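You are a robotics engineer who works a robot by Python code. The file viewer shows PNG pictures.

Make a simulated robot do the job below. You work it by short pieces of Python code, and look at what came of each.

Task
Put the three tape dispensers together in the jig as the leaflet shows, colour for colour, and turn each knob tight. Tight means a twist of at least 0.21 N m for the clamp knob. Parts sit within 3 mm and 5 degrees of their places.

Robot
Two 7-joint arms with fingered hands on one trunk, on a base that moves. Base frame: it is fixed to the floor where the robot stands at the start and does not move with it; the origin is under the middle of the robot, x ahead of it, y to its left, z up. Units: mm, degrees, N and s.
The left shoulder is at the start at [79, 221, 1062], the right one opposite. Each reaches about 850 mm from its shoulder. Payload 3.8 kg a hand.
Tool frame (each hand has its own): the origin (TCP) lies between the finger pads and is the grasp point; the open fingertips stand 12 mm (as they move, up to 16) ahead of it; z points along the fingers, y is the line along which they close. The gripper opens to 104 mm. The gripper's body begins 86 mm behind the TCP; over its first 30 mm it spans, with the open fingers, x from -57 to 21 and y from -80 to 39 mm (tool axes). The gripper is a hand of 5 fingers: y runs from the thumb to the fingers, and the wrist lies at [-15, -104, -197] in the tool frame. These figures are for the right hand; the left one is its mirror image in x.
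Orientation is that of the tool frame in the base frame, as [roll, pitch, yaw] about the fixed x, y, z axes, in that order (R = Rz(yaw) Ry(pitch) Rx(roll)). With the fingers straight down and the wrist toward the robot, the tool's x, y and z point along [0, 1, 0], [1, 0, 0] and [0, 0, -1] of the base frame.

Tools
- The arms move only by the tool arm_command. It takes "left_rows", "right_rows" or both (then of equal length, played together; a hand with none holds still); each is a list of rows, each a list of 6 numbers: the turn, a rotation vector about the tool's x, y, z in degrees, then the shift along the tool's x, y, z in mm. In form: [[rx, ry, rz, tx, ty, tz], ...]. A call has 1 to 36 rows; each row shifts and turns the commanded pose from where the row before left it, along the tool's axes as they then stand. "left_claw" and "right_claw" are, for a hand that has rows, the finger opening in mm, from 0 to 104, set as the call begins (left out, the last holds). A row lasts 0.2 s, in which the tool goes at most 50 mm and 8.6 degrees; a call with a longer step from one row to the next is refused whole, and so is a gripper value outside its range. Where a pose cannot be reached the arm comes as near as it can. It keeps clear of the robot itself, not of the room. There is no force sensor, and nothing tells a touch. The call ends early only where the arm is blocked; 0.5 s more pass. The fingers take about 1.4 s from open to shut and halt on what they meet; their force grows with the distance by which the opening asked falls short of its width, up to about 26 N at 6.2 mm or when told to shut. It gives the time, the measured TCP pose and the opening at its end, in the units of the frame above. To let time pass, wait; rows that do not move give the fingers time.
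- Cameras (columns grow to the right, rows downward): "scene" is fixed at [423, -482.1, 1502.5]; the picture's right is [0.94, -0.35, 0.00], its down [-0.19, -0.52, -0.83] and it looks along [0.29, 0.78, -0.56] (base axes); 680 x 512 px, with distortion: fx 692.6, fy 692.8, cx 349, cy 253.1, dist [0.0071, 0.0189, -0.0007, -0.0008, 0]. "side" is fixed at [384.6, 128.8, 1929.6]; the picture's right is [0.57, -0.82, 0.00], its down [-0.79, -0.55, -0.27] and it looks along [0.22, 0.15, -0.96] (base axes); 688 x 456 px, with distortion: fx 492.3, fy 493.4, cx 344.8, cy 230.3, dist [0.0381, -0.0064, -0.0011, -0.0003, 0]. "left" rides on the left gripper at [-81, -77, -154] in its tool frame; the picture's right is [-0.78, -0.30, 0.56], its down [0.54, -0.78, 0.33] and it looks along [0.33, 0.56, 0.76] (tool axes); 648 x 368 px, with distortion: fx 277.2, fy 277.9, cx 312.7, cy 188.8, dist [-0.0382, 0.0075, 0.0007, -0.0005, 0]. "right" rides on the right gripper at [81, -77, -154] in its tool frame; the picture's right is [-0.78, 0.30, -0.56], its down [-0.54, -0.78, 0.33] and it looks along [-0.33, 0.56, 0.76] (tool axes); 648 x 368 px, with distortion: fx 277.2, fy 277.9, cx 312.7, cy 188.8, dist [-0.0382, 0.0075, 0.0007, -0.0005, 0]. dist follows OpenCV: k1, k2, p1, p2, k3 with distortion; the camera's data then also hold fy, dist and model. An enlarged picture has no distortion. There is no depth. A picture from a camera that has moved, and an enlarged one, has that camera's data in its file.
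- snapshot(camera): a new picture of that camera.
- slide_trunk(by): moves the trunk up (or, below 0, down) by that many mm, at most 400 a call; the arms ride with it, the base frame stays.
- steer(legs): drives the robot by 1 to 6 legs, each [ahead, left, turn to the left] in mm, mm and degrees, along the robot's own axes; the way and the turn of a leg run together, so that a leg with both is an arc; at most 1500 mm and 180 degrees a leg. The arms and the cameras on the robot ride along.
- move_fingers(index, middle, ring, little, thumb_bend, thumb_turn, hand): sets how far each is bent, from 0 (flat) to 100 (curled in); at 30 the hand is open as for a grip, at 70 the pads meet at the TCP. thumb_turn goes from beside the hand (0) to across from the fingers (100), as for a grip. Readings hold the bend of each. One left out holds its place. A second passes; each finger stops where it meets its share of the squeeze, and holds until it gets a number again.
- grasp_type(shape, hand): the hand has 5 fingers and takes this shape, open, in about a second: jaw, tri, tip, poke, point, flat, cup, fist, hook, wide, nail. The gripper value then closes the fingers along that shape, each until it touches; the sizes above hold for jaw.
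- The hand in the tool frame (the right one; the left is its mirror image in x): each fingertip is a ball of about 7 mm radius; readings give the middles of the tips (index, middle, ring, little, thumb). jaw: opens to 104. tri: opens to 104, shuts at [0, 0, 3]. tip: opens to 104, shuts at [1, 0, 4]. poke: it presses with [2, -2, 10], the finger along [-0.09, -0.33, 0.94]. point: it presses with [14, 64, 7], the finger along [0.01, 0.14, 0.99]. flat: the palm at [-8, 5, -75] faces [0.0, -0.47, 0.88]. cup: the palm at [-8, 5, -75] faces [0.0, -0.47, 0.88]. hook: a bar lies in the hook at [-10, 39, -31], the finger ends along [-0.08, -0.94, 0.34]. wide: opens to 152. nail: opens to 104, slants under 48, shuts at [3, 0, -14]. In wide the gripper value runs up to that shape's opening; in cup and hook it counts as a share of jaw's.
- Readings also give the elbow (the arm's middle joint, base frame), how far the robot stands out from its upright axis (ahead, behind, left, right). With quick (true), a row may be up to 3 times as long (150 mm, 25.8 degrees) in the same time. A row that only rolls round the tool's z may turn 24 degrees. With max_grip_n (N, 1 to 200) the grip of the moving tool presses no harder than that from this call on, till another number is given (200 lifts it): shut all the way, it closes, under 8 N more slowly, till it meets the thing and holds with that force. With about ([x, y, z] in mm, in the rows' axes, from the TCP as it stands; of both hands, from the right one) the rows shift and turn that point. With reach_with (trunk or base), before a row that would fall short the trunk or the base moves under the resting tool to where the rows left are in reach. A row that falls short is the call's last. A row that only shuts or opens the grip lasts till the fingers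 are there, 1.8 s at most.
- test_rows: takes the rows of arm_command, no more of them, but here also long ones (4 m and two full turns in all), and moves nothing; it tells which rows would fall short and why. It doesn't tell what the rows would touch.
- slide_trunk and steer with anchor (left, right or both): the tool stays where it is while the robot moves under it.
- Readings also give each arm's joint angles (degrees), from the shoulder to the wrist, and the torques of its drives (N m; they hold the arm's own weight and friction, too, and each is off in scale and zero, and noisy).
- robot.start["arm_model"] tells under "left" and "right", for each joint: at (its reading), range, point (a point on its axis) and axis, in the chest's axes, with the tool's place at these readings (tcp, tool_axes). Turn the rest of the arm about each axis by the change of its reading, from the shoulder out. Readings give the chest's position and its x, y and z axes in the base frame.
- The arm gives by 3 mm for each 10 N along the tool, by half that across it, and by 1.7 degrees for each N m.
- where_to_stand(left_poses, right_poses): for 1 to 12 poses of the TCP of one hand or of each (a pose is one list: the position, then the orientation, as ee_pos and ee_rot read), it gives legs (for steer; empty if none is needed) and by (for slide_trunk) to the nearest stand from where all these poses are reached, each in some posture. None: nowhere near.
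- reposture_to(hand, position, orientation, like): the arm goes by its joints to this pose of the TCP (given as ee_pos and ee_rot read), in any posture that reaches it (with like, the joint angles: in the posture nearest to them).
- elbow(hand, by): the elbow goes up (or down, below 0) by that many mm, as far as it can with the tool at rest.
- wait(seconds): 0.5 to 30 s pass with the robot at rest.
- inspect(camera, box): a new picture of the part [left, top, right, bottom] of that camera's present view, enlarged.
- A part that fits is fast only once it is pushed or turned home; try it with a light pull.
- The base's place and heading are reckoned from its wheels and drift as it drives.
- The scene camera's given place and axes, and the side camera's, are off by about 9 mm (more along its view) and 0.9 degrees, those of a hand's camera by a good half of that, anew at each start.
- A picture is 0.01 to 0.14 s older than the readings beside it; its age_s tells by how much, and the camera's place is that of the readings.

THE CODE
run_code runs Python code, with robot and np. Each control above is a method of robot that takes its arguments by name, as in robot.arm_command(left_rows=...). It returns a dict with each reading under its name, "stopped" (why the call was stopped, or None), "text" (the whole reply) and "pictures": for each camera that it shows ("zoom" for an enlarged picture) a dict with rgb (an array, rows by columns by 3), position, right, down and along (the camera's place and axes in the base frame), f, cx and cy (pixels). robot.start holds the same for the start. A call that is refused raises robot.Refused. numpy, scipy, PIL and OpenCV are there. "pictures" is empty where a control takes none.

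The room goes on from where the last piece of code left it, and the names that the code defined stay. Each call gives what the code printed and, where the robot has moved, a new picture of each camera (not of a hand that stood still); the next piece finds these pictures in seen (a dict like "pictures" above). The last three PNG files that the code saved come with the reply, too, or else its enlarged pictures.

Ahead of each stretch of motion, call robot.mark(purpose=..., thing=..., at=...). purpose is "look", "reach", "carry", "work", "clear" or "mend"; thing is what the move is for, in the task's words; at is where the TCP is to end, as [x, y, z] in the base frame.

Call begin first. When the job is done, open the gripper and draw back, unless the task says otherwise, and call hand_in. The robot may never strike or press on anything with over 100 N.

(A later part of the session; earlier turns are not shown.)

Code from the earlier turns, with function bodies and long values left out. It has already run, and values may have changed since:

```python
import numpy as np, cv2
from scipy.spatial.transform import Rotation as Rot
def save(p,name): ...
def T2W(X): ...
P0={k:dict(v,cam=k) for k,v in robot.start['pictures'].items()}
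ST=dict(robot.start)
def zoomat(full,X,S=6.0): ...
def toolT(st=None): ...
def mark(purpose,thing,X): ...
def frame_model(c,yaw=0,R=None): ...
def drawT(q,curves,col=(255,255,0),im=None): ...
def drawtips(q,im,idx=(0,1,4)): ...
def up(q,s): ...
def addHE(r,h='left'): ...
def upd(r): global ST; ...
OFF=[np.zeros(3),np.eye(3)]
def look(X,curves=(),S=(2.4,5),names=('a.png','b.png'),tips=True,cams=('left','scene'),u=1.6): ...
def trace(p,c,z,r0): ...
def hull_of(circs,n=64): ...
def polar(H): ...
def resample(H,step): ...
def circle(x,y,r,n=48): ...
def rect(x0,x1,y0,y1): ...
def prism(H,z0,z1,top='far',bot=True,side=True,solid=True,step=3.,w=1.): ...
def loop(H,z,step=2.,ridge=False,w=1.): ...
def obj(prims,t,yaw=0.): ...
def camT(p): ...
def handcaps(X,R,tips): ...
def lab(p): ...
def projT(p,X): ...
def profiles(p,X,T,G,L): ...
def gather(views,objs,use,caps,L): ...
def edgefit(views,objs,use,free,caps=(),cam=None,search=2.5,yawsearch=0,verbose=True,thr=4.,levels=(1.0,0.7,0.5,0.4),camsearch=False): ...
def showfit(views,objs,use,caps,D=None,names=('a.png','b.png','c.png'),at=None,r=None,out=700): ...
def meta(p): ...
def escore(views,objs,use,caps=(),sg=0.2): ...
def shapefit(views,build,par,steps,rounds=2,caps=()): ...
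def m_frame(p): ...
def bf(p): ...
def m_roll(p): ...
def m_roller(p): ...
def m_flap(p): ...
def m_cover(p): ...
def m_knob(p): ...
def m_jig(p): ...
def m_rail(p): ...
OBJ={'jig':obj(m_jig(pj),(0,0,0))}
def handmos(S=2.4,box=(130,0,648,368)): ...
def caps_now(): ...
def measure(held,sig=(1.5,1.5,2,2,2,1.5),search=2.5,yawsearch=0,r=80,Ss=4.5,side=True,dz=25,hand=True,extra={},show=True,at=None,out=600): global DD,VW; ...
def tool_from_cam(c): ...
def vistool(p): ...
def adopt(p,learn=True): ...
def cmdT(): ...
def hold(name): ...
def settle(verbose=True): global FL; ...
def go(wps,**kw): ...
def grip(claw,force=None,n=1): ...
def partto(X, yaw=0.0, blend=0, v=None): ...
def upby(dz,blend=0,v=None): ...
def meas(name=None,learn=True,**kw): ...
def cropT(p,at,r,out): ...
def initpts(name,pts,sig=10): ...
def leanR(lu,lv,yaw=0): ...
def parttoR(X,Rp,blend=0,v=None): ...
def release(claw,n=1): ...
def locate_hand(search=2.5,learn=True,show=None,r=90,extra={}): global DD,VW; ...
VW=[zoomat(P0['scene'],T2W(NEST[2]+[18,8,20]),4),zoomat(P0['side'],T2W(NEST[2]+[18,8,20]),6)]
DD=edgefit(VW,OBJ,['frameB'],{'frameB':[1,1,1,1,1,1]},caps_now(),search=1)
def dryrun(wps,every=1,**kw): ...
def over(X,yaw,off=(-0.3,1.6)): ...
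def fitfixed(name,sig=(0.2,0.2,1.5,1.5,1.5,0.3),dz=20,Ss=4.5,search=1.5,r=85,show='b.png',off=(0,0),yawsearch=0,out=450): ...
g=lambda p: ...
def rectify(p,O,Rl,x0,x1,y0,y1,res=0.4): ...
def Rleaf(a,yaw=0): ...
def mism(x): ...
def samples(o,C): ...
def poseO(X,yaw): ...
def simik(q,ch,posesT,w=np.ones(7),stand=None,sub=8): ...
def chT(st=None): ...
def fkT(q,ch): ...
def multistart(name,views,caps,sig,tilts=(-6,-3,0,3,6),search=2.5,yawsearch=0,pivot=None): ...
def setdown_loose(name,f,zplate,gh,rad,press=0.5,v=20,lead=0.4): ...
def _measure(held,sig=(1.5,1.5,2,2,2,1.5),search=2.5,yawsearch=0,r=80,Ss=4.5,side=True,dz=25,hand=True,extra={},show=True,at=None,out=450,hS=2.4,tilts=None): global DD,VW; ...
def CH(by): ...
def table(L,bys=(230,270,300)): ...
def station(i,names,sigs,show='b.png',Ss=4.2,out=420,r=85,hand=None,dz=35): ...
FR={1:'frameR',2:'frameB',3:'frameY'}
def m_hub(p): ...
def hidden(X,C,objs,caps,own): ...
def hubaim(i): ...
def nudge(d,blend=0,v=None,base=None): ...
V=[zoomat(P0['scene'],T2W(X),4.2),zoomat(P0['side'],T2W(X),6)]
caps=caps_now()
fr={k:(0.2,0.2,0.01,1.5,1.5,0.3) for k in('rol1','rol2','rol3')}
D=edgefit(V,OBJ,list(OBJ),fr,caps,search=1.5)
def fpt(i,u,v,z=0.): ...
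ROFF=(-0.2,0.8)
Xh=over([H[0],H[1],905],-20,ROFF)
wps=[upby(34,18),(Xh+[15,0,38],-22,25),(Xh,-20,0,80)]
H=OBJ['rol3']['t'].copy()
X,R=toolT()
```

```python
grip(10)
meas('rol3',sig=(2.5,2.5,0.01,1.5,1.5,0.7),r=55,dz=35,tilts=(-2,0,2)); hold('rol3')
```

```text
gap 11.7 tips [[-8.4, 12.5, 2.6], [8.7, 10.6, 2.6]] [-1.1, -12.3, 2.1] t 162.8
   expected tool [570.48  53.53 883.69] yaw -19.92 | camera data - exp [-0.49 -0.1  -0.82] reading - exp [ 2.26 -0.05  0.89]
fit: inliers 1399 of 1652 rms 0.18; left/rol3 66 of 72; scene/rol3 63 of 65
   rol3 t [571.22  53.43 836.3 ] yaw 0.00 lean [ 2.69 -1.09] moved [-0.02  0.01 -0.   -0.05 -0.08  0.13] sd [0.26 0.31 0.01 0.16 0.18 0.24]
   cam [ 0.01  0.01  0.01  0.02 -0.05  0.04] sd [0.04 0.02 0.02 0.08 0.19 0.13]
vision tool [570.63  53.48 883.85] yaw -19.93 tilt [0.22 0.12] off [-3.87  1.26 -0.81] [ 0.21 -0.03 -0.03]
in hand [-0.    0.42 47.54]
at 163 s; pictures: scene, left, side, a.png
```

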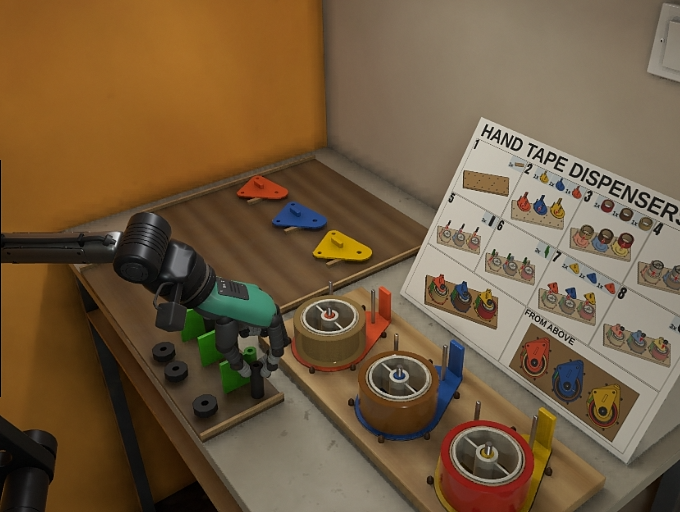

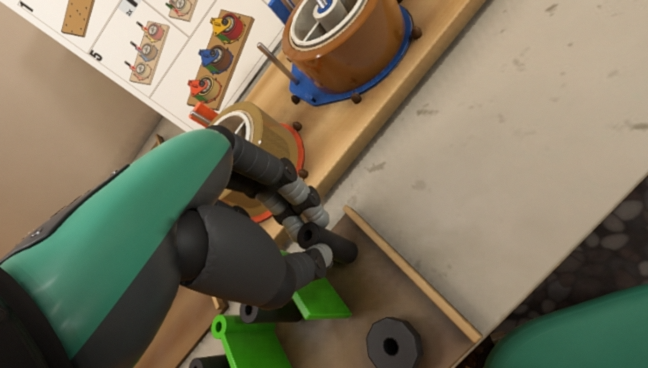

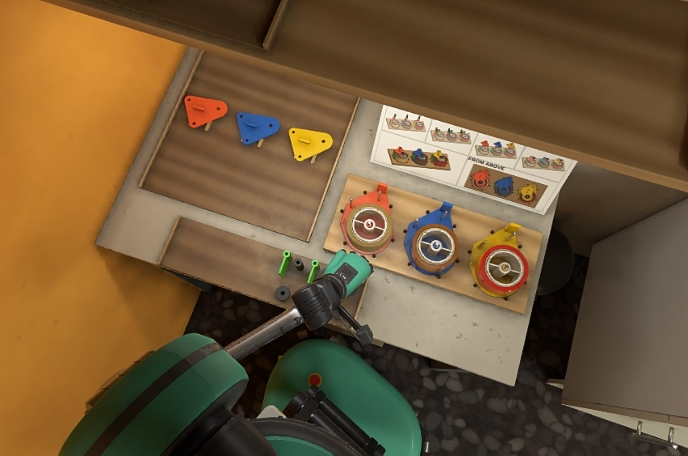

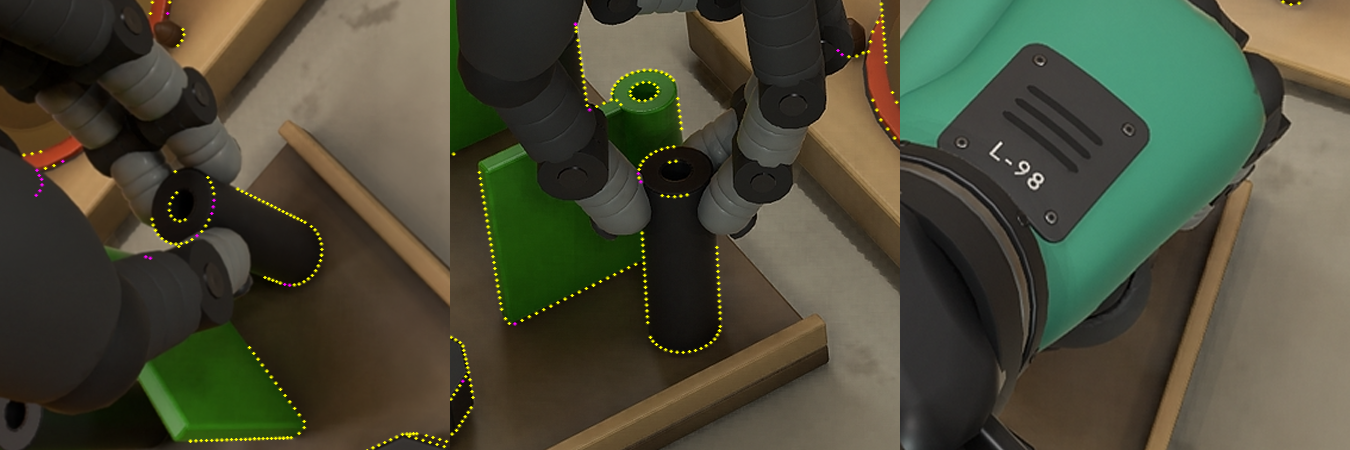

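```python
H=OBJ['rol3']['t'].copy(); P=fpt(3,76,0)
mark('carry','black roller',partto([P[0],P[1],868],-25)[0])
wps=[upby(50,25),partto([H[0]+25,H[1]-40,935],-5,35),partto([P[0]-12,P[1]+15,937],-25,15),partto([P[0],P[1],919],-25,0,60)]
dryrun(wps+[partto([P[0],P[1],868],-25)])
go(wps)
meas(tilts=(-3,0,3),sig=(3,3,0.01,2,2,1.5),r=55,dz=10,extra={'frameY':(0.1,0.1,0.5,0.5,0.5,0.2)})
P=fpt(3,76,0); print('aim',P,'err',OBJ['rol3']['t'][:2]-P[:2])
```

```text
every row is in reach
rows 13 t 165.9 meas-cmd [ 1.81  2.22 -2.58] [ 0.27  0.25 -0.04] gap 10.9 q [45.2, 2.2, -40.5, 56.8, 21.6, -53.4, 11.1] elbow [445.5, 250.3, 1167.1]
   elbowT [ 501.  111. 1166.]
   expected tool [ 770.62 -235.03  966.45] yaw -44.90 | camera data - exp [ 2.62 -0.45 -1.85] reading - exp [ 5.71 -0.69 -1.77]
fit: inliers 1061 of 1190 rms 0.15; left/frameY 141 of 191; left/rol3 59 of 65; scene/frameY 113 of 116; scene/rol3 64 of 64; side/frameY 60 of 67
   rol3 t [ 775.74 -238.45  917.14] yaw -24.90 lean [-1.53  1.23] moved [-0.08  0.06 -0.    0.16  0.08 -0.24] sd [0.22 0.3  0.01 0.21 0.13 0.28]
   frameY t [ 696.69 -236.97  850.44] yaw -0.18 lean [0.01 0.03] moved [-0.03  0.01 -0.08 -0.09 -0.02 -0.01] sd [0.08 0.08 0.11 0.12 0.12 0.17]
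   cam [ 0.01 -0.01  0.06 -0.03 -0.04  0.06] sd [0.06 0.05 0.05 0.2  0.25 0.16]
vision tool [ 773.44 -235.92  965.03] yaw -44.75 tilt [ 1.95 -2.19] off [-0.91  1.2  -2.23] [0.05 0.22 0.1 ]
in hand [-0.02  0.96 48.  ]
aim [ 772.69 -237.21    0.  ] err [ 3.05 -1.25]
at 166 s; pictures: scene, left, side, a.png
```

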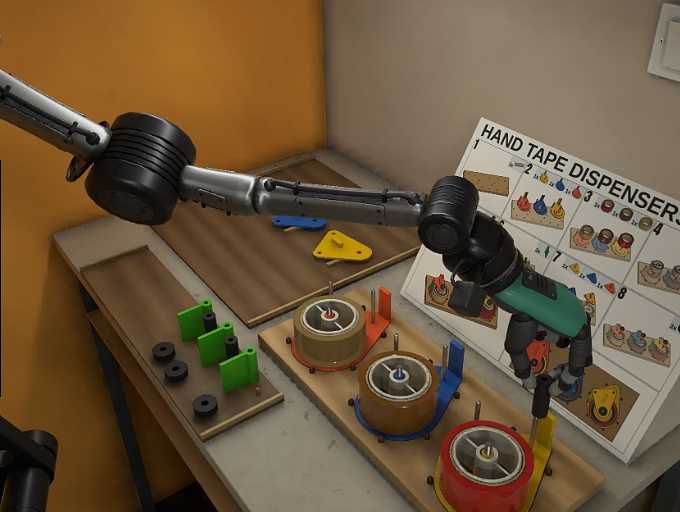

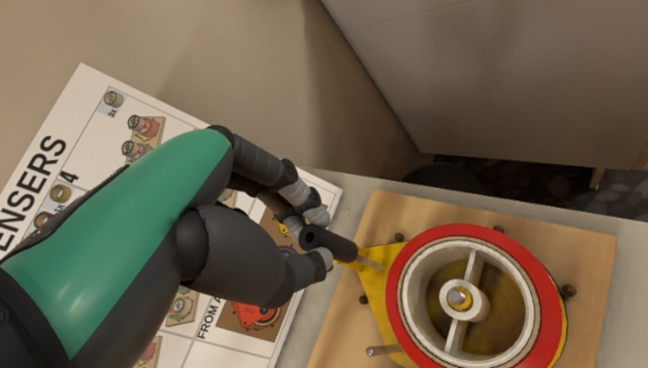

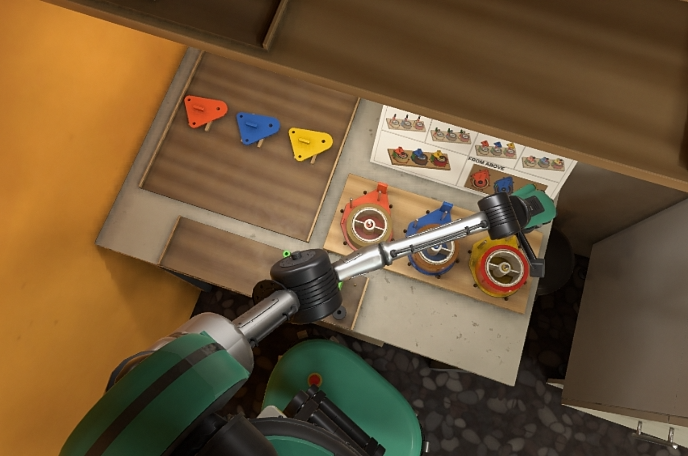

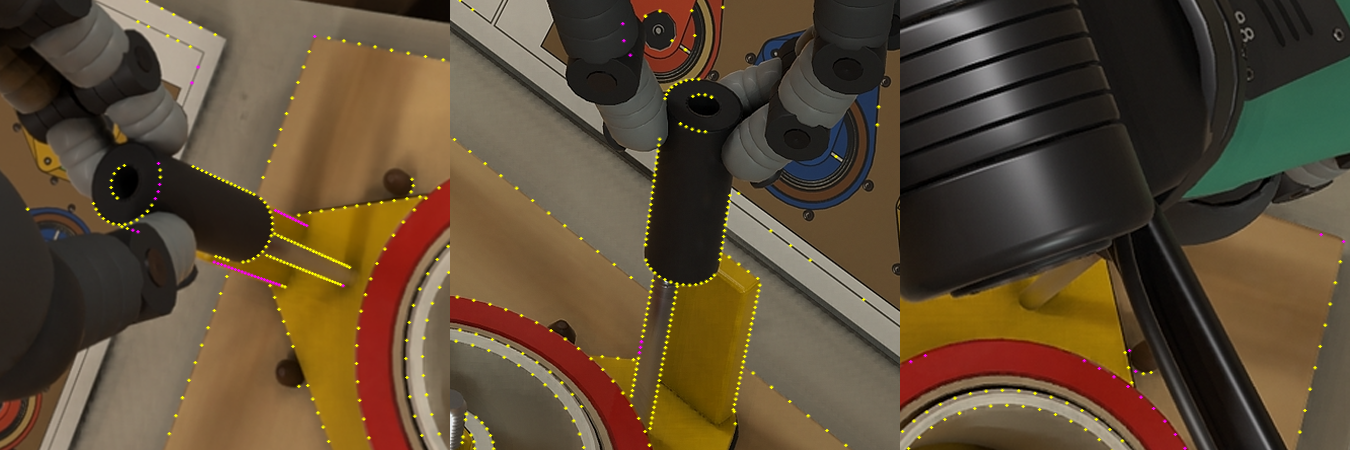

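```python
P=fpt(3,76,0); e=OBJ['rol3']['t'][:2]-P[:2]
go([partto([P[0]+0.15*e[0],P[1]+0.15*e[1],915],-25,0,30)])
meas(sig=(1.5,1.5,0.01,1.5,1.5,1.5),r=55,dz=10)
print('aim',P,'err',OBJ['rol3']['t'][:2]-P[:2])
z=zoomat(P0['scene'],T2W([572,53,845]),8); save(z,'b.png')
```

```text
rows 2 t 166.8 meas-cmd [-0.93 -0.44 -1.62] [ 0.07  0.07 -0.26] gap 11.2 q [46.2, 1.4, -40.4, 55.0, 22.9, -54.6, 9.9] elbow [445.3, 244.6, 1171.0]
   elbowT [ 500.  106. 1170.]
   expected tool [ 772.13 -235.89  962.97] yaw -44.84 | camera data - exp [-0.9   0.22  0.25] reading - exp [-0.48 -1.57  0.61]
fit: inliers 1122 of 1259 rms 0.14; left/rol3 75 of 82; scene/rol3 70 of 74
   rol3 t [ 771.57 -238.24  915.61] yaw -25.00 lean [0.72 0.01] moved [-0.01  0.72  0.   -1.58 -0.84  0.61] sd [0.21 0.28 0.01 0.19 0.12 0.26]
   cam [-0.02  0.01  0.03  0.04  0.04  0.06] sd [0.06 0.05 0.04 0.2  0.23 0.15]
vision tool [ 770.76 -236.42  963.34] yaw -45.20 tilt [ 0.49 -1.1 ] off [-2.07  0.31 -1.87] [-0.06  0.1  -0.26]
in hand [-0.35  0.91 47.76]
aim [ 772.69 -237.21    0.  ] err [-1.12 -1.03]
at 167 s; pictures: scene, side, a.png, b.png
```

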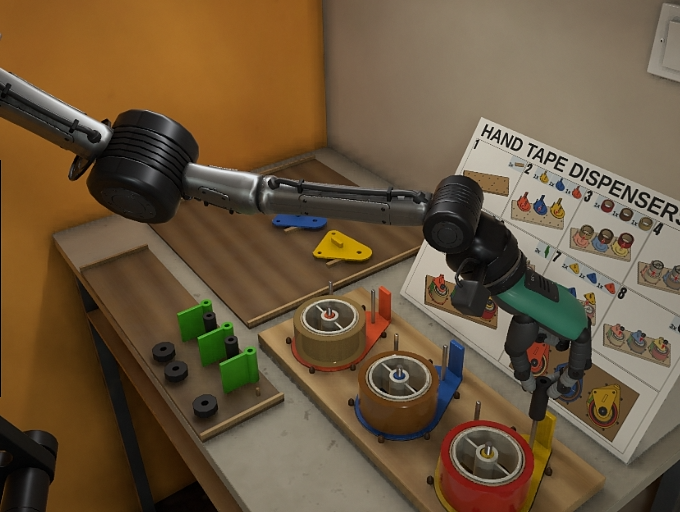

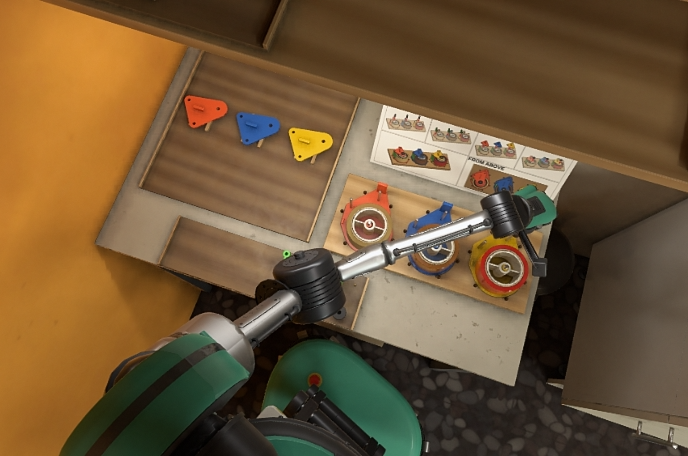

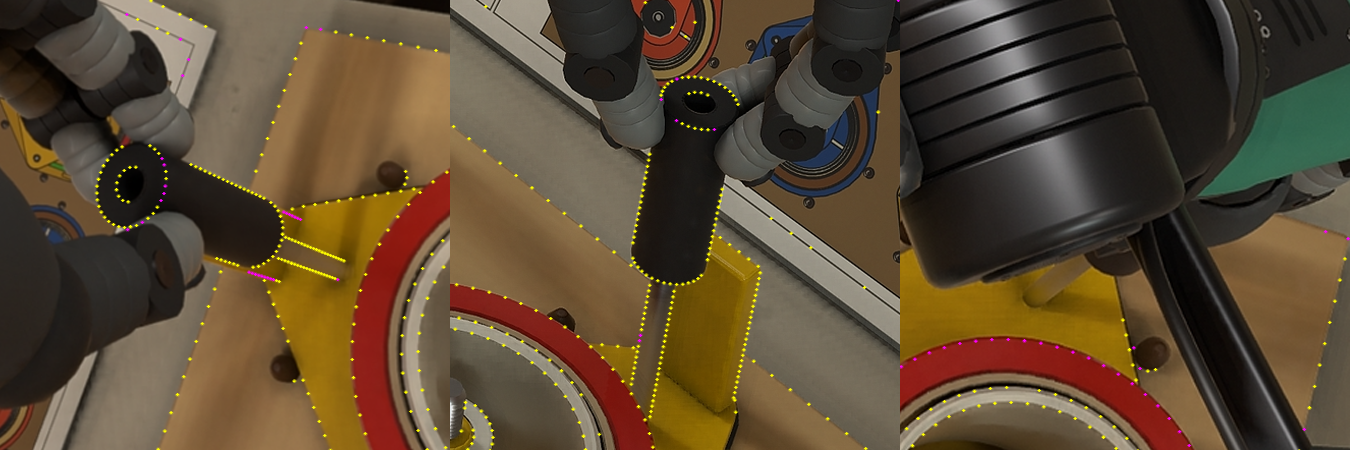

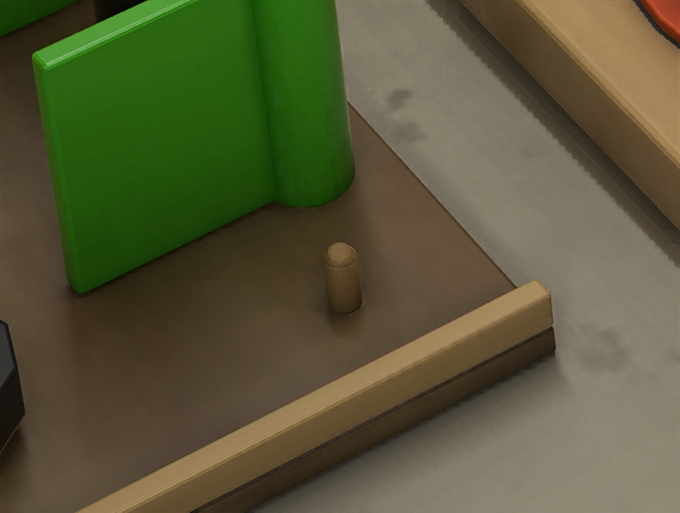

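```python
P=fpt(3,76,0); e=OBJ['rol3']['t'][:2]-P[:2]
go([nudge([-0.7*e[0],-0.8*e[1],-1.5],0,12),nudge([-0.7*e[0],-0.8*e[1],-8],0,18)])
meas(sig=(2,2,0.01,1.5,1.5,2.5),r=55,dz=10)
print('aim',P,'err',OBJ['rol3']['t'][:2]-P[:2])
```

```text
rows 2 t 167.7 meas-cmd [-2.05  0.75 -1.62] [ 0.02 -0.02 -0.26] gap 11.5 q [45.9, 1.3, -40.4, 54.0, 22.9, -53.4, 9.6] elbow [444.8, 244.9, 1172.4]
   elbowT [ 499.  106. 1171.]
   expected tool [ 771.55 -235.6   955.34] yaw -45.20 | camera data - exp [-0.63  0.71  0.31] reading - exp [0.15 0.42 0.25]
fit: inliers 1131 of 1259 rms 0.14; left/rol3 75 of 81; scene/rol3 70 of 72
   rol3 t [ 772.23 -237.06  907.83] yaw -25.00 lean [-0.23  0.47] moved [-0.46 -0.95 -0.   -0.12  0.35  0.22] sd [0.21 0.28 0.01 0.19 0.13 0.26]
   cam [-0.    0.01  0.01  0.03 -0.    0.01] sd [0.06 0.05 0.04 0.2  0.23 0.15]
vision tool [ 770.99 -235.18  955.75] yaw -45.20 tilt [ 0.54 -1.15] off [-2.72  0.56 -1.46] [-0.09  0.05 -0.26]
in hand [-0.1   1.21 47.96]
aim [ 772.69 -237.21    0.  ] err [-0.46  0.14]
at 168 s; pictures: scene, left, side, a.png
```

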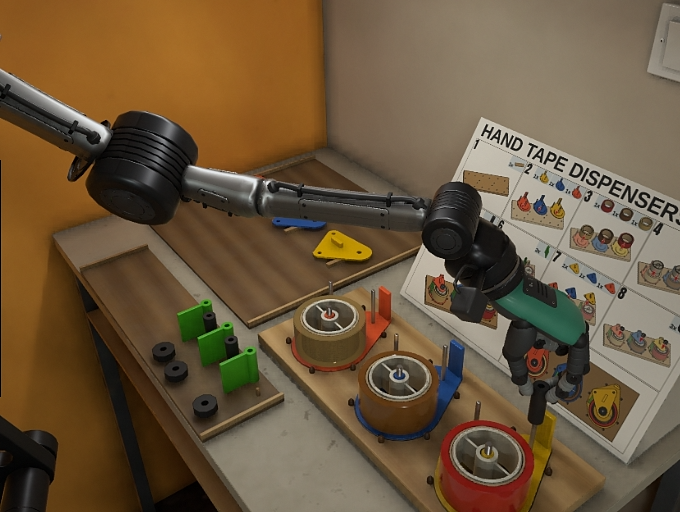

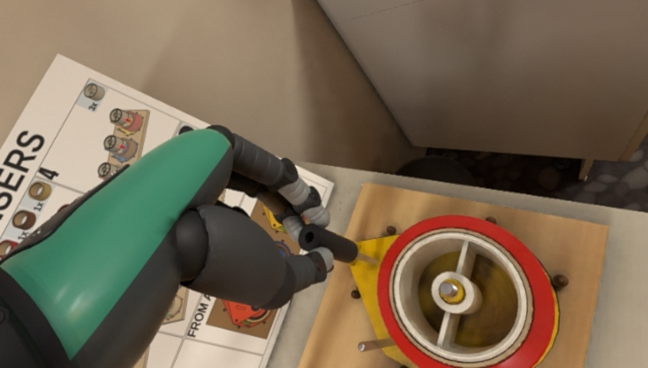

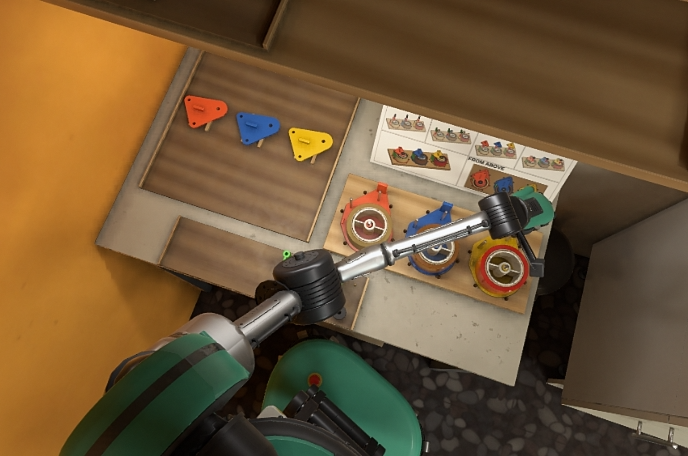

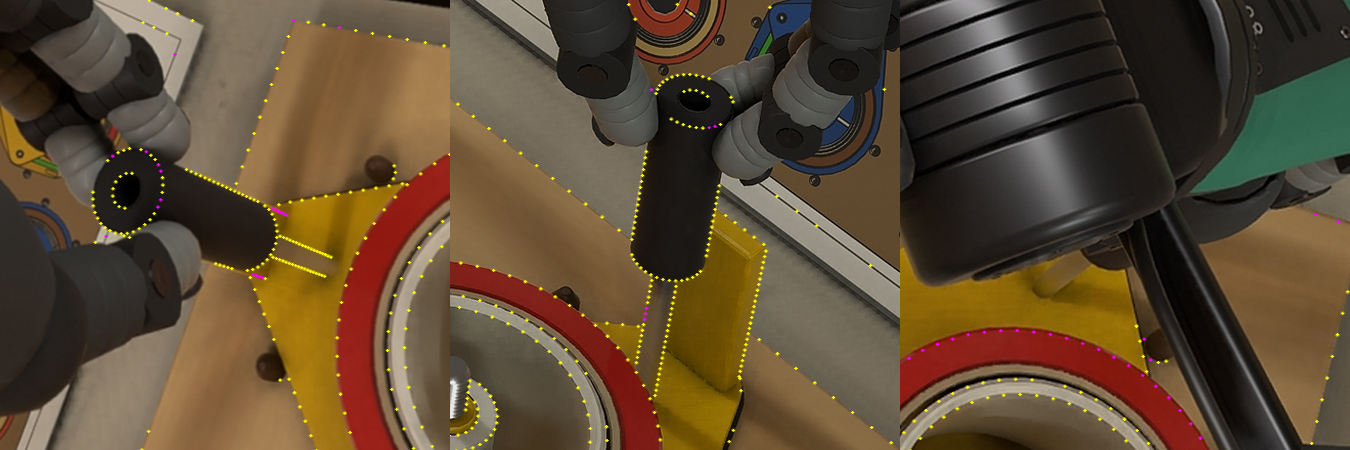

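```python
X,R=cmdT()
go([nudge([0.6,-0.4,914.5-X[2]],0,50)])
meas(sig=(2,2,0.01,1.5,1.5,2.5),r=55,dz=30,show=False)
if OBJ['rol3']['t'][2]<869:
    mark('clear','black roller',cmdT()[0])
    release(34)
    OBJ['rol3']['t'][2]=853.5
    meas('rol3',sig=(0.7,0.7,0.01,1,1,3),r=55,dz=35)
else: showfit(VW,OBJ,None,caps_now(),DD,at=OBJ['rol3']['t']+[0,0,25],r=60,out=450)
```

```text
rows 3 t 168.9 meas-cmd [-1.53  1.26 -1.47] [ 0.02 -0.02 -0.26] gap 11.5 q [46.0, -1.3, -40.7, 44.6, 22.9, -45.9, 7.5] elbow [443.1, 233.7, 1175.5]
   elbowT [ 494.   96. 1175.]
   expected tool [ 771.59 -235.58  914.5 ] yaw -45.20 | camera data - exp [-0.12  1.41 -0.75] reading - exp [ 1.34  0.34 -0.01]
fit: inliers 926 of 1058 rms 0.14; left/rol3 59 of 70; scene/rol3 51 of 53
   rol3 t [ 772.97 -236.45  866.91] yaw -25.00 lean [-0.08 -0.89] moved [1.35 0.14 0.   0.14 1.01 0.33] sd [0.22 0.4  0.01 0.23 0.13 0.3 ]
   cam [-0.01  0.01  0.01  0.03  0.01  0.04] sd [0.07 0.06 0.04 0.19 0.21 0.17]
vision tool [ 771.58 -235.39  914.76] yaw -45.18 tilt [ 0.56 -1.15] off [-2.79  0.73 -1.2 ] [-0.08  0.03 -0.24]
in hand [ 0.58  0.73 47.87]
gap 34.9 tips [[-9.3, 24.0, 4.4], [7.5, 23.2, 3.8]] [0.1, -24.4, 3.1] t 170.6
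   expected tool [ 771.58 -235.39  914.76] yaw -45.18 | camera data - exp [-0.21  0.76 -1.28] reading - exp [ 1.34 -0.26 -0.57]
fit: inliers 1018 of 1160 rms 0.15; left/rol3 84 of 85; scene/rol3 70 of 75
   rol3 t [ 772.92 -237.42  853.59] yaw -25.01 lean [ 0.05 -0.1 ] moved [-0.79  0.13  0.   -0.05 -0.97  0.09] sd [0.21 0.41 0.01 0.29 0.14 0.3 ]
   cam [ 0.01  0.02  0.    0.04 -0.02  0.06] sd [0.07 0.05 0.05 0.16 0.21 0.14]
vision tool [ 771.51 -235.75  914.36] yaw -45.25 tilt [ 0.52 -1.14] off [-2.75  0.37 -1.6 ] [-0.09  0.07 -0.31]
at 171 s; pictures: scene, left, side, a.png
```

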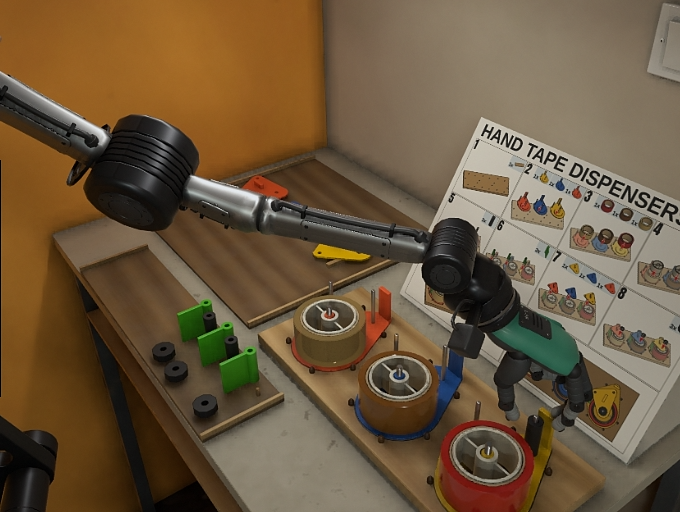

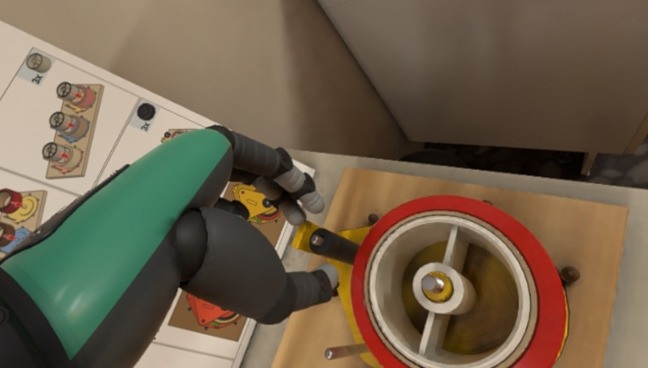

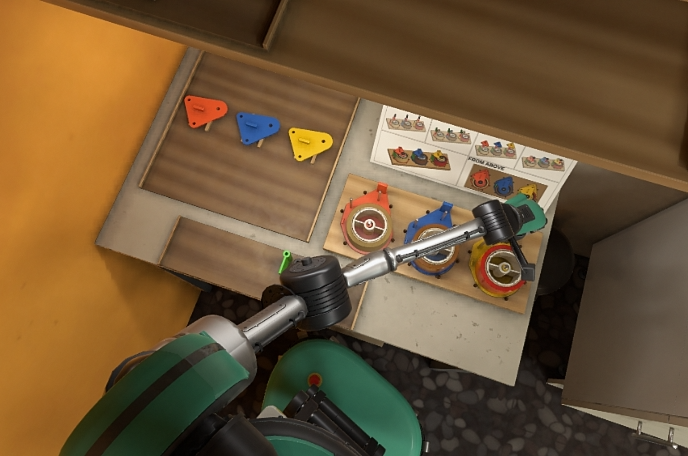

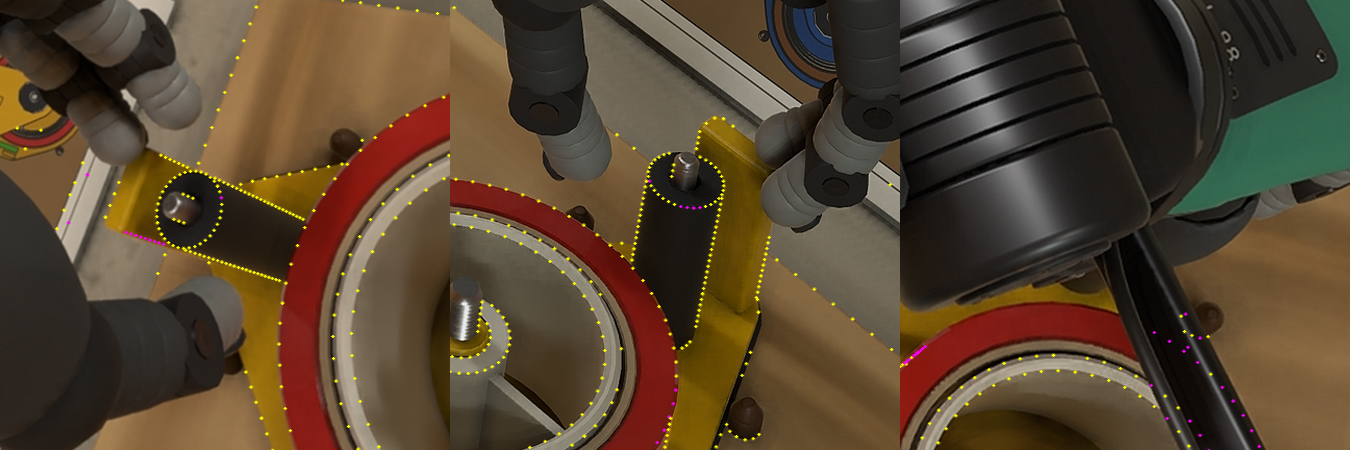

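```python
fitfixed('rol2',sig=(0.2,0.2,0.01,1,1,0.3),dz=40,r=55,show=None)
OFF[0]=np.array([-3.2,1.4,-0.3]); OFF[1]=Rot.from_rotvec(np.radians([0.05,0.1,-0.1])).as_matrix()
H=OBJ['rol2']['t'].copy(); ROFF=(-0.2,1.2)
Xh=over([H[0],H[1],904],-10,ROFF)
mark('reach','black roller',over([H[0],H[1],885],-10,ROFF))
wps=[upby(34,18),(Xh+[18,-28,42],-12,30),(Xh,-10,0,80)]
go(wps,claw=36)
meas('rol2',sig=(0.2,0.2,0.01,0.5,0.5,0.3),r=55,dz=40)
X,R=toolT(); print('roller in tool',R.T@(OBJ['rol2']['t']+[0,0,45]-X))
```

```text
fit: inliers 64 of 176 rms 0.14; scene/rol2 61 of 61; side/rol2 3 of 115
   rol2 t [572.22 118.11 835.6 ] yaw -0.00 lean [0.06 0.06] moved [-0.01  0.    0.    0.06 -0.01 -0.01] sd [0.19 0.19 0.01 0.21 0.36 0.27]
rows 13 t 173.7 meas-cmd [ 0.67  1.19 -0.01] [-0.05  0.09 -0.41] gap 36.6 q [-29.7, 46.6, -15.9, 130.0, -3.4, -61.4, 60.0] elbow [166.9, 492.6, 1168.5]
   elbowT [ 303.  422. 1168.]
   expected tool [571.07 118.52 904.  ] yaw -10.00 | camera data - exp [ 0.59 -0.35  0.36] reading - exp [ 3.66 -1.3   0.29]
fit: inliers 2020 of 2225 rms 0.17; left/rol2 99 of 108; scene/rol2 60 of 63; side/rol2 2 of 2
   rol2 t [572.15 118.12 835.5 ] yaw 0.00 lean [0.07 0.01] moved [ 0.04  0.01  0.   -0.07  0.01 -0.11] sd [0.15 0.16 0.01 0.14 0.13 0.19]
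   cam [ 0.01  0.01  0.    0.03 -0.03  0.03] sd [0.04 0.03 0.02 0.1  0.16 0.13]
vision tool [571.49 118.09 903.96] yaw -10.16 tilt [ 0.03 -0.09] off [-2.68  1.11 -0.34] [-0.02  0.05 -0.26]
roller in tool [ 0.18  0.63 23.47]
at 174 s; pictures: scene, left, side, a.png
```

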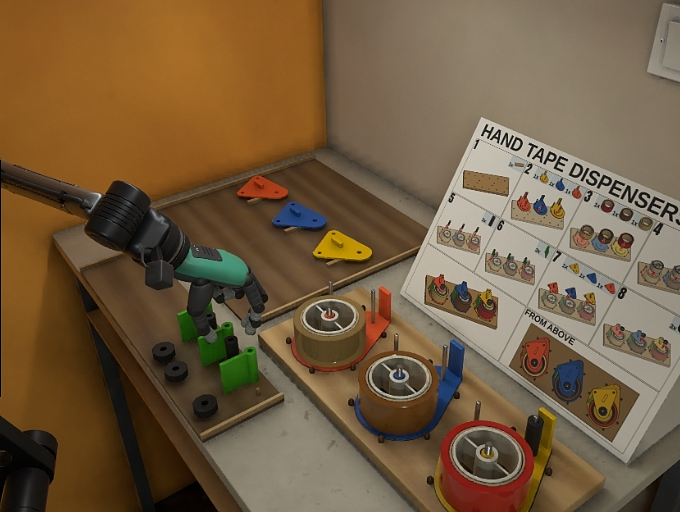

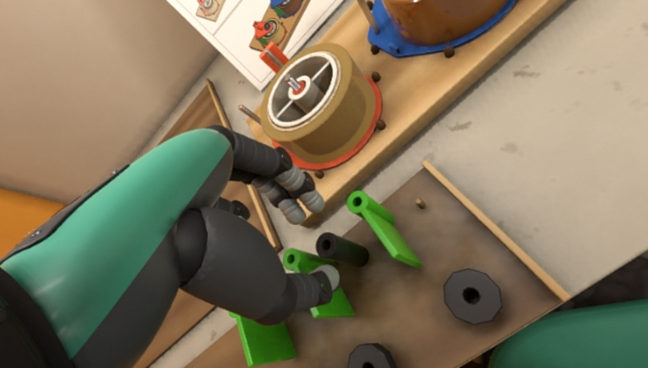

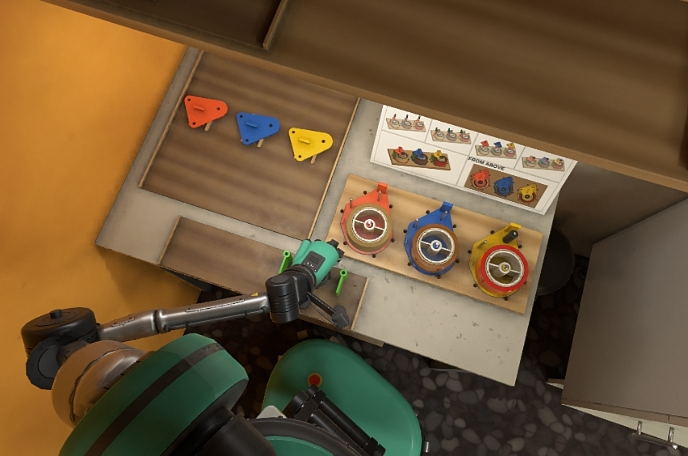

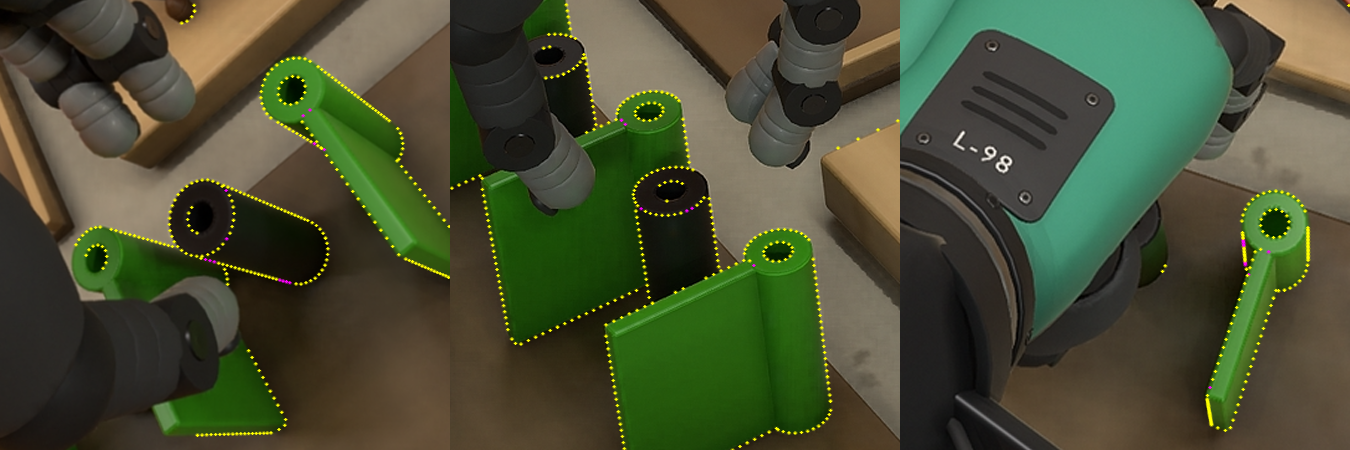

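```python
H=OBJ['rol2']['t'].copy()
go([(over([H[0],H[1],884.8],-10,(-0.1,1.9)),-10,0,55)],claw=31)
grip(10)
meas('rol2',sig=(2.5,2.5,0.01,1.5,1.5,0.7),r=55,dz=35,tilts=(-2,0,2)); hold('rol2')
```

```text
rows 2 t 174.5 meas-cmd [-0.95  2.18 -1.55] [-0.02  0.05 -0.57] gap 28.5 q [-29.3, 44.9, -17.5, 126.8, -5.6, -59.0, 60.2] elbow [158.8, 489.5, 1157.1]
   elbowT [ 294.  422. 1156.]
   expected tool [570.3  118.55 884.8 ] yaw -10.00 | camera data - exp [-0.42 -0.09 -1.53] reading - exp [ 1.96  0.54 -1.21]
gap 11.5 tips [[-9.1, 11.0, 2.6], [8.8, 12.4, 2.9]] [-0.9, -12.1, 2.1] t 175.8
   expected tool [570.3  118.55 884.8 ] yaw -10.00 | camera data - exp [-0.36 -0.16 -1.37] reading - exp [ 2.05  0.52 -1.01]
fit: inliers 1863 of 2050 rms 0.17; left/rol2 60 of 64; scene/rol2 28 of 29
   rol2 t [571.38 118.13 836.25] yaw 0.03 lean [1.83 0.13] moved [ 0.37 -0.36 -0.    0.07  0.06  0.29] sd [0.36 0.4  0.01 0.25 0.21 0.39]
   cam [ 0.01 -0.02 -0.   -0.08 -0.03 -0.03] sd [0.04 0.04 0.02 0.12 0.15 0.16]
vision tool [569.78 118.07 884.76] yaw -10.21 tilt [ 0.07 -0.1 ] off [-3.04  0.51 -0.38] [-0.1  -0.06 -0.47]
in hand [ 0.41  1.49 48.51]
at 176 s; pictures: scene, left, side, a.png
```

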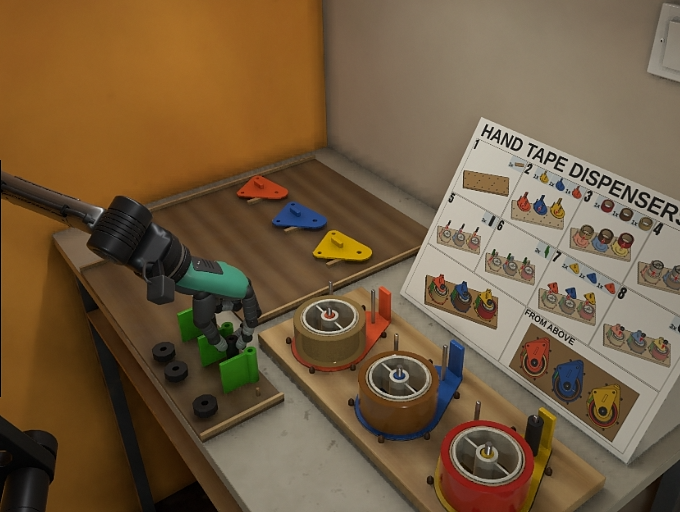

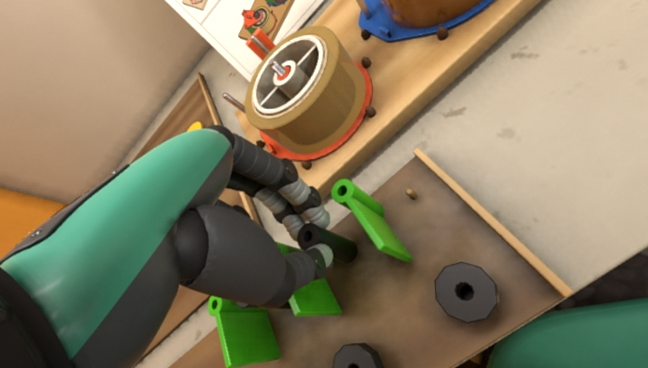

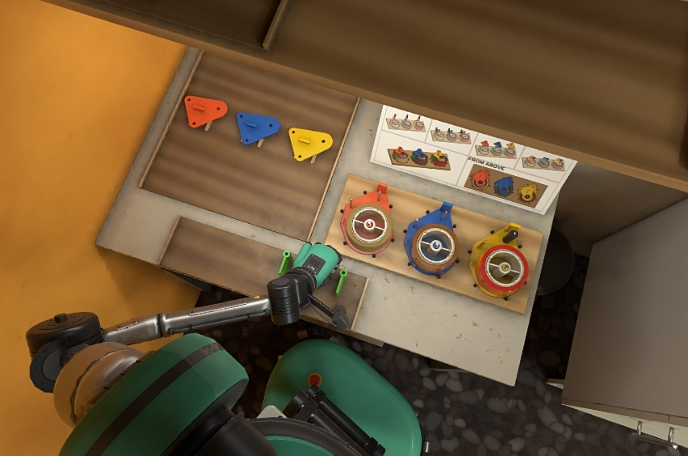

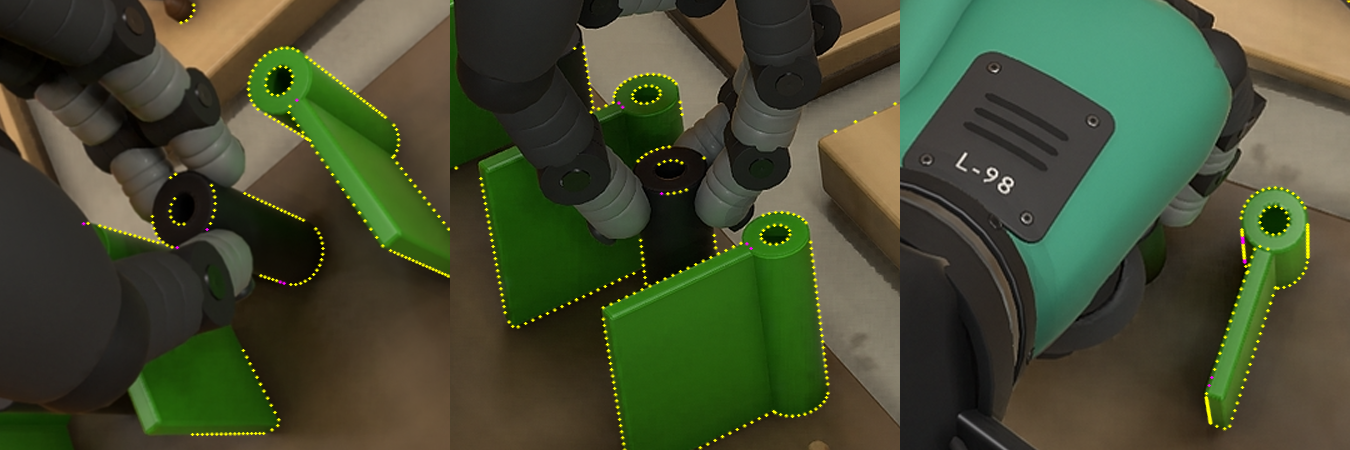

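```python
H=OBJ['rol2']['t'].copy(); P=fpt(2,76,0)
mark('carry','black roller',partto([P[0],P[1],867],-35)[0])
OFF[0]=np.array([-1.2,1.3,-1.8]); OFF[1]=Rot.from_rotvec(np.radians([0.0,0.2,-0.05])).as_matrix()
wps=[upby(55,25),partto([H[0]+35,H[1]-25,934],-6,35),partto([P[0]-12,P[1]+12,936],-35,15),partto([P[0],P[1],918],-35,0,60)]
dryrun(wps+[partto([P[0],P[1],867],-35)])
go(wps)
meas(tilts=(-3,0,3),sig=(3,3,0.01,2,2,1.5),r=55,dz=10,extra={'frameB':(0.1,0.1,0.5,0.5,0.5,0.2)})
P=fpt(2,76,0); print('aim',P,'err',OBJ['rol2']['t'][:2]-P[:2])
```

```text
every row is in reach
rows 11 t 178.5 meas-cmd [-2.76 -0.99 -0.25] [ 0.05  0.02 -0.22] gap 10.8 q [31.2, 27.0, -36.5, 86.4, 33.0, -59.1, 8.2] elbow [392.4, 379.5, 1140.8]
   elbowT [ 487.  250. 1140.]
   expected tool [770.85 -85.35 966.44] yaw -45.25 | camera data - exp [-2.34  0.61  0.62] reading - exp [-2.15 -1.75  1.55]
fit: inliers 2183 of 2563 rms 0.17; left/frameB 133 of 172; left/rol2 69 of 80; scene/frameB 151 of 152; scene/rol2 67 of 69; side/frameB 111 of 122; side/rol2 30 of 30
   rol2 t [770.05 -87.18 918.38] yaw -35.02 lean [0.41 0.98] moved [-0.01 -0.02  0.    0.01  0.01  0.01] sd [0.22 0.29 0.01 0.14 0.1  0.17]
   frameB t [697.42 -86.78 850.42] yaw -0.35 lean [0.01 0.05] moved [-0.04  0.02 -0.13 -0.1  -0.04 -0.06] sd [0.08 0.08 0.11 0.1  0.12 0.17]
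   cam [ 0.02  0.    0.01 -0.02 -0.03  0.08] sd [0.03 0.02 0.02 0.1  0.15 0.12]
vision tool [767.71 -85.15 967.15] yaw -45.42 tilt [ 1.58 -1.31] off [-4.27  0.61 -1.09] [-0.23  0.13 -0.22]
in hand [ 0.06  1.35 48.85]
aim [773.42 -87.24   0.  ] err [-3.37  0.06]
at 178 s; pictures: scene, left, side, a.png
```

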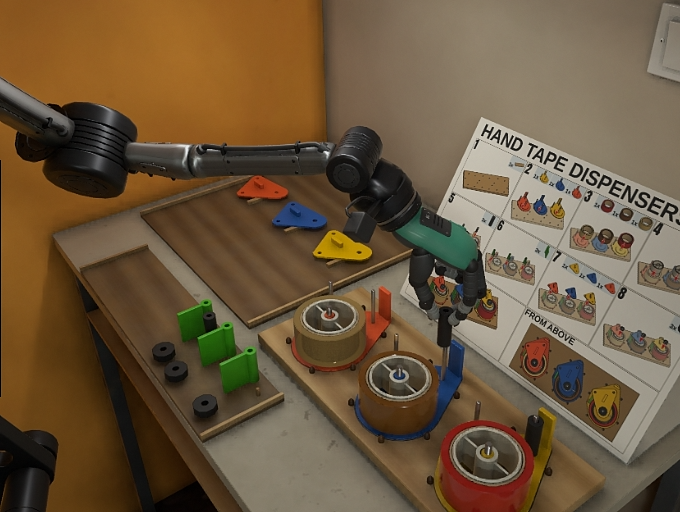

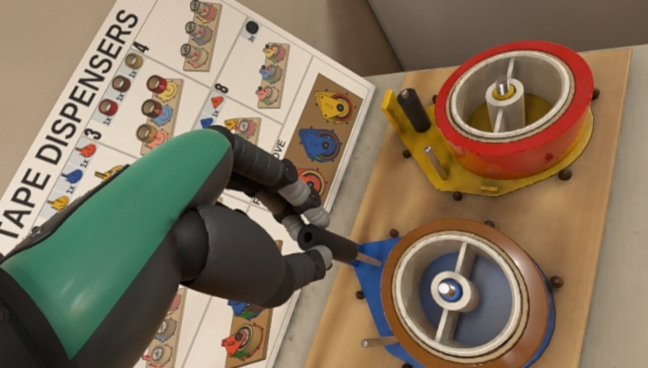

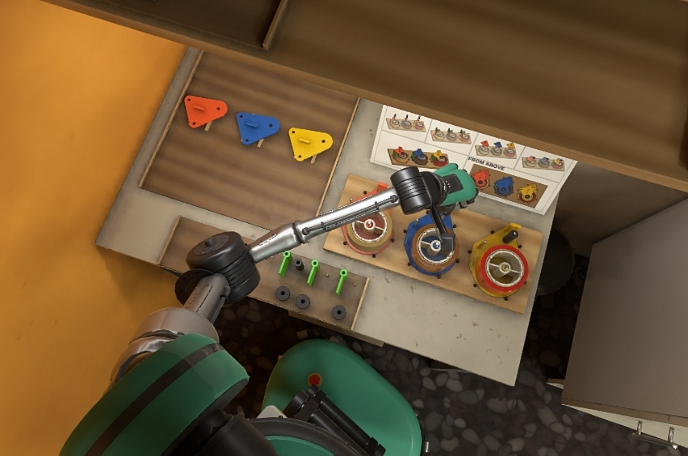

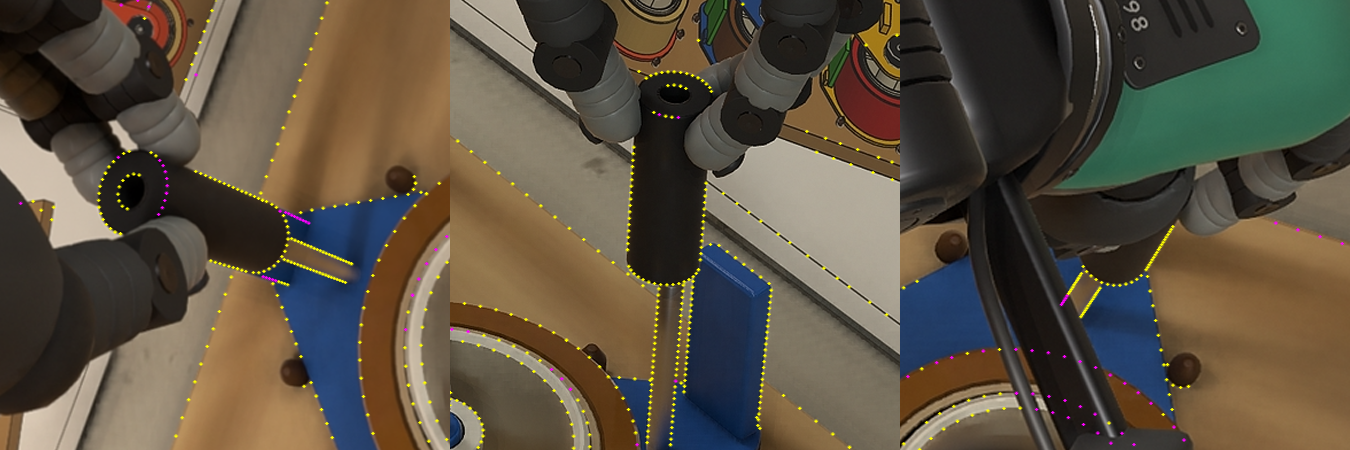

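```python
P=fpt(2,76,0); e=OBJ['rol2']['t'][:2]-P[:2]
go([partto([P[0]+0.27*e[0],P[1]+0.27*e[1],915],-35,0,20)])
meas(sig=(1.5,1.5,0.01,1.5,1.5,1.5),r=55,dz=10)
print('aim',P,'err',OBJ['rol2']['t'][:2]-P[:2])
```

```text
rows 1 t 179.2 meas-cmd [-1.64 -0.94 -0.48] [ 0.12  0.31 -0.23] gap 11.2 q [31.9, 26.2, -37.2, 84.9, 32.0, -59.3, 8.1] elbow [397.1, 380.2, 1142.7]
   elbowT [ 492.  250. 1142.]
   expected tool [769.82 -86.03 963.78] yaw -45.43 | camera data - exp [-0.16 -0.06 -0.58] reading - exp [ 2.09 -2.23  0.61]
fit: inliers 2150 of 2530 rms 0.16; left/rol2 60 of 69; scene/rol2 61 of 62; side/rol2 23 of 23
   rol2 t [773.29 -87.97 914.09] yaw -35.00 lean [-0.7   0.06] moved [-0.06 -0.7   0.    0.78 -0.74 -0.91] sd [0.23 0.3  0.01 0.13 0.1  0.19]
   cam [-0.02  0.   -0.    0.01  0.09 -0.05] sd [0.03 0.02 0.02 0.1  0.15 0.11]
vision tool [770.32 -86.85 962.93] yaw -45.39 tilt [ 1.76 -0.16] off [-3.57 -0.03 -1.94] [-0.13  0.39 -0.18]
in hand [ 0.36  1.74 48.91]
aim [773.42 -87.24   0.  ] err [-0.13 -0.73]
at 179 s; pictures: scene, left, side, a.png
```

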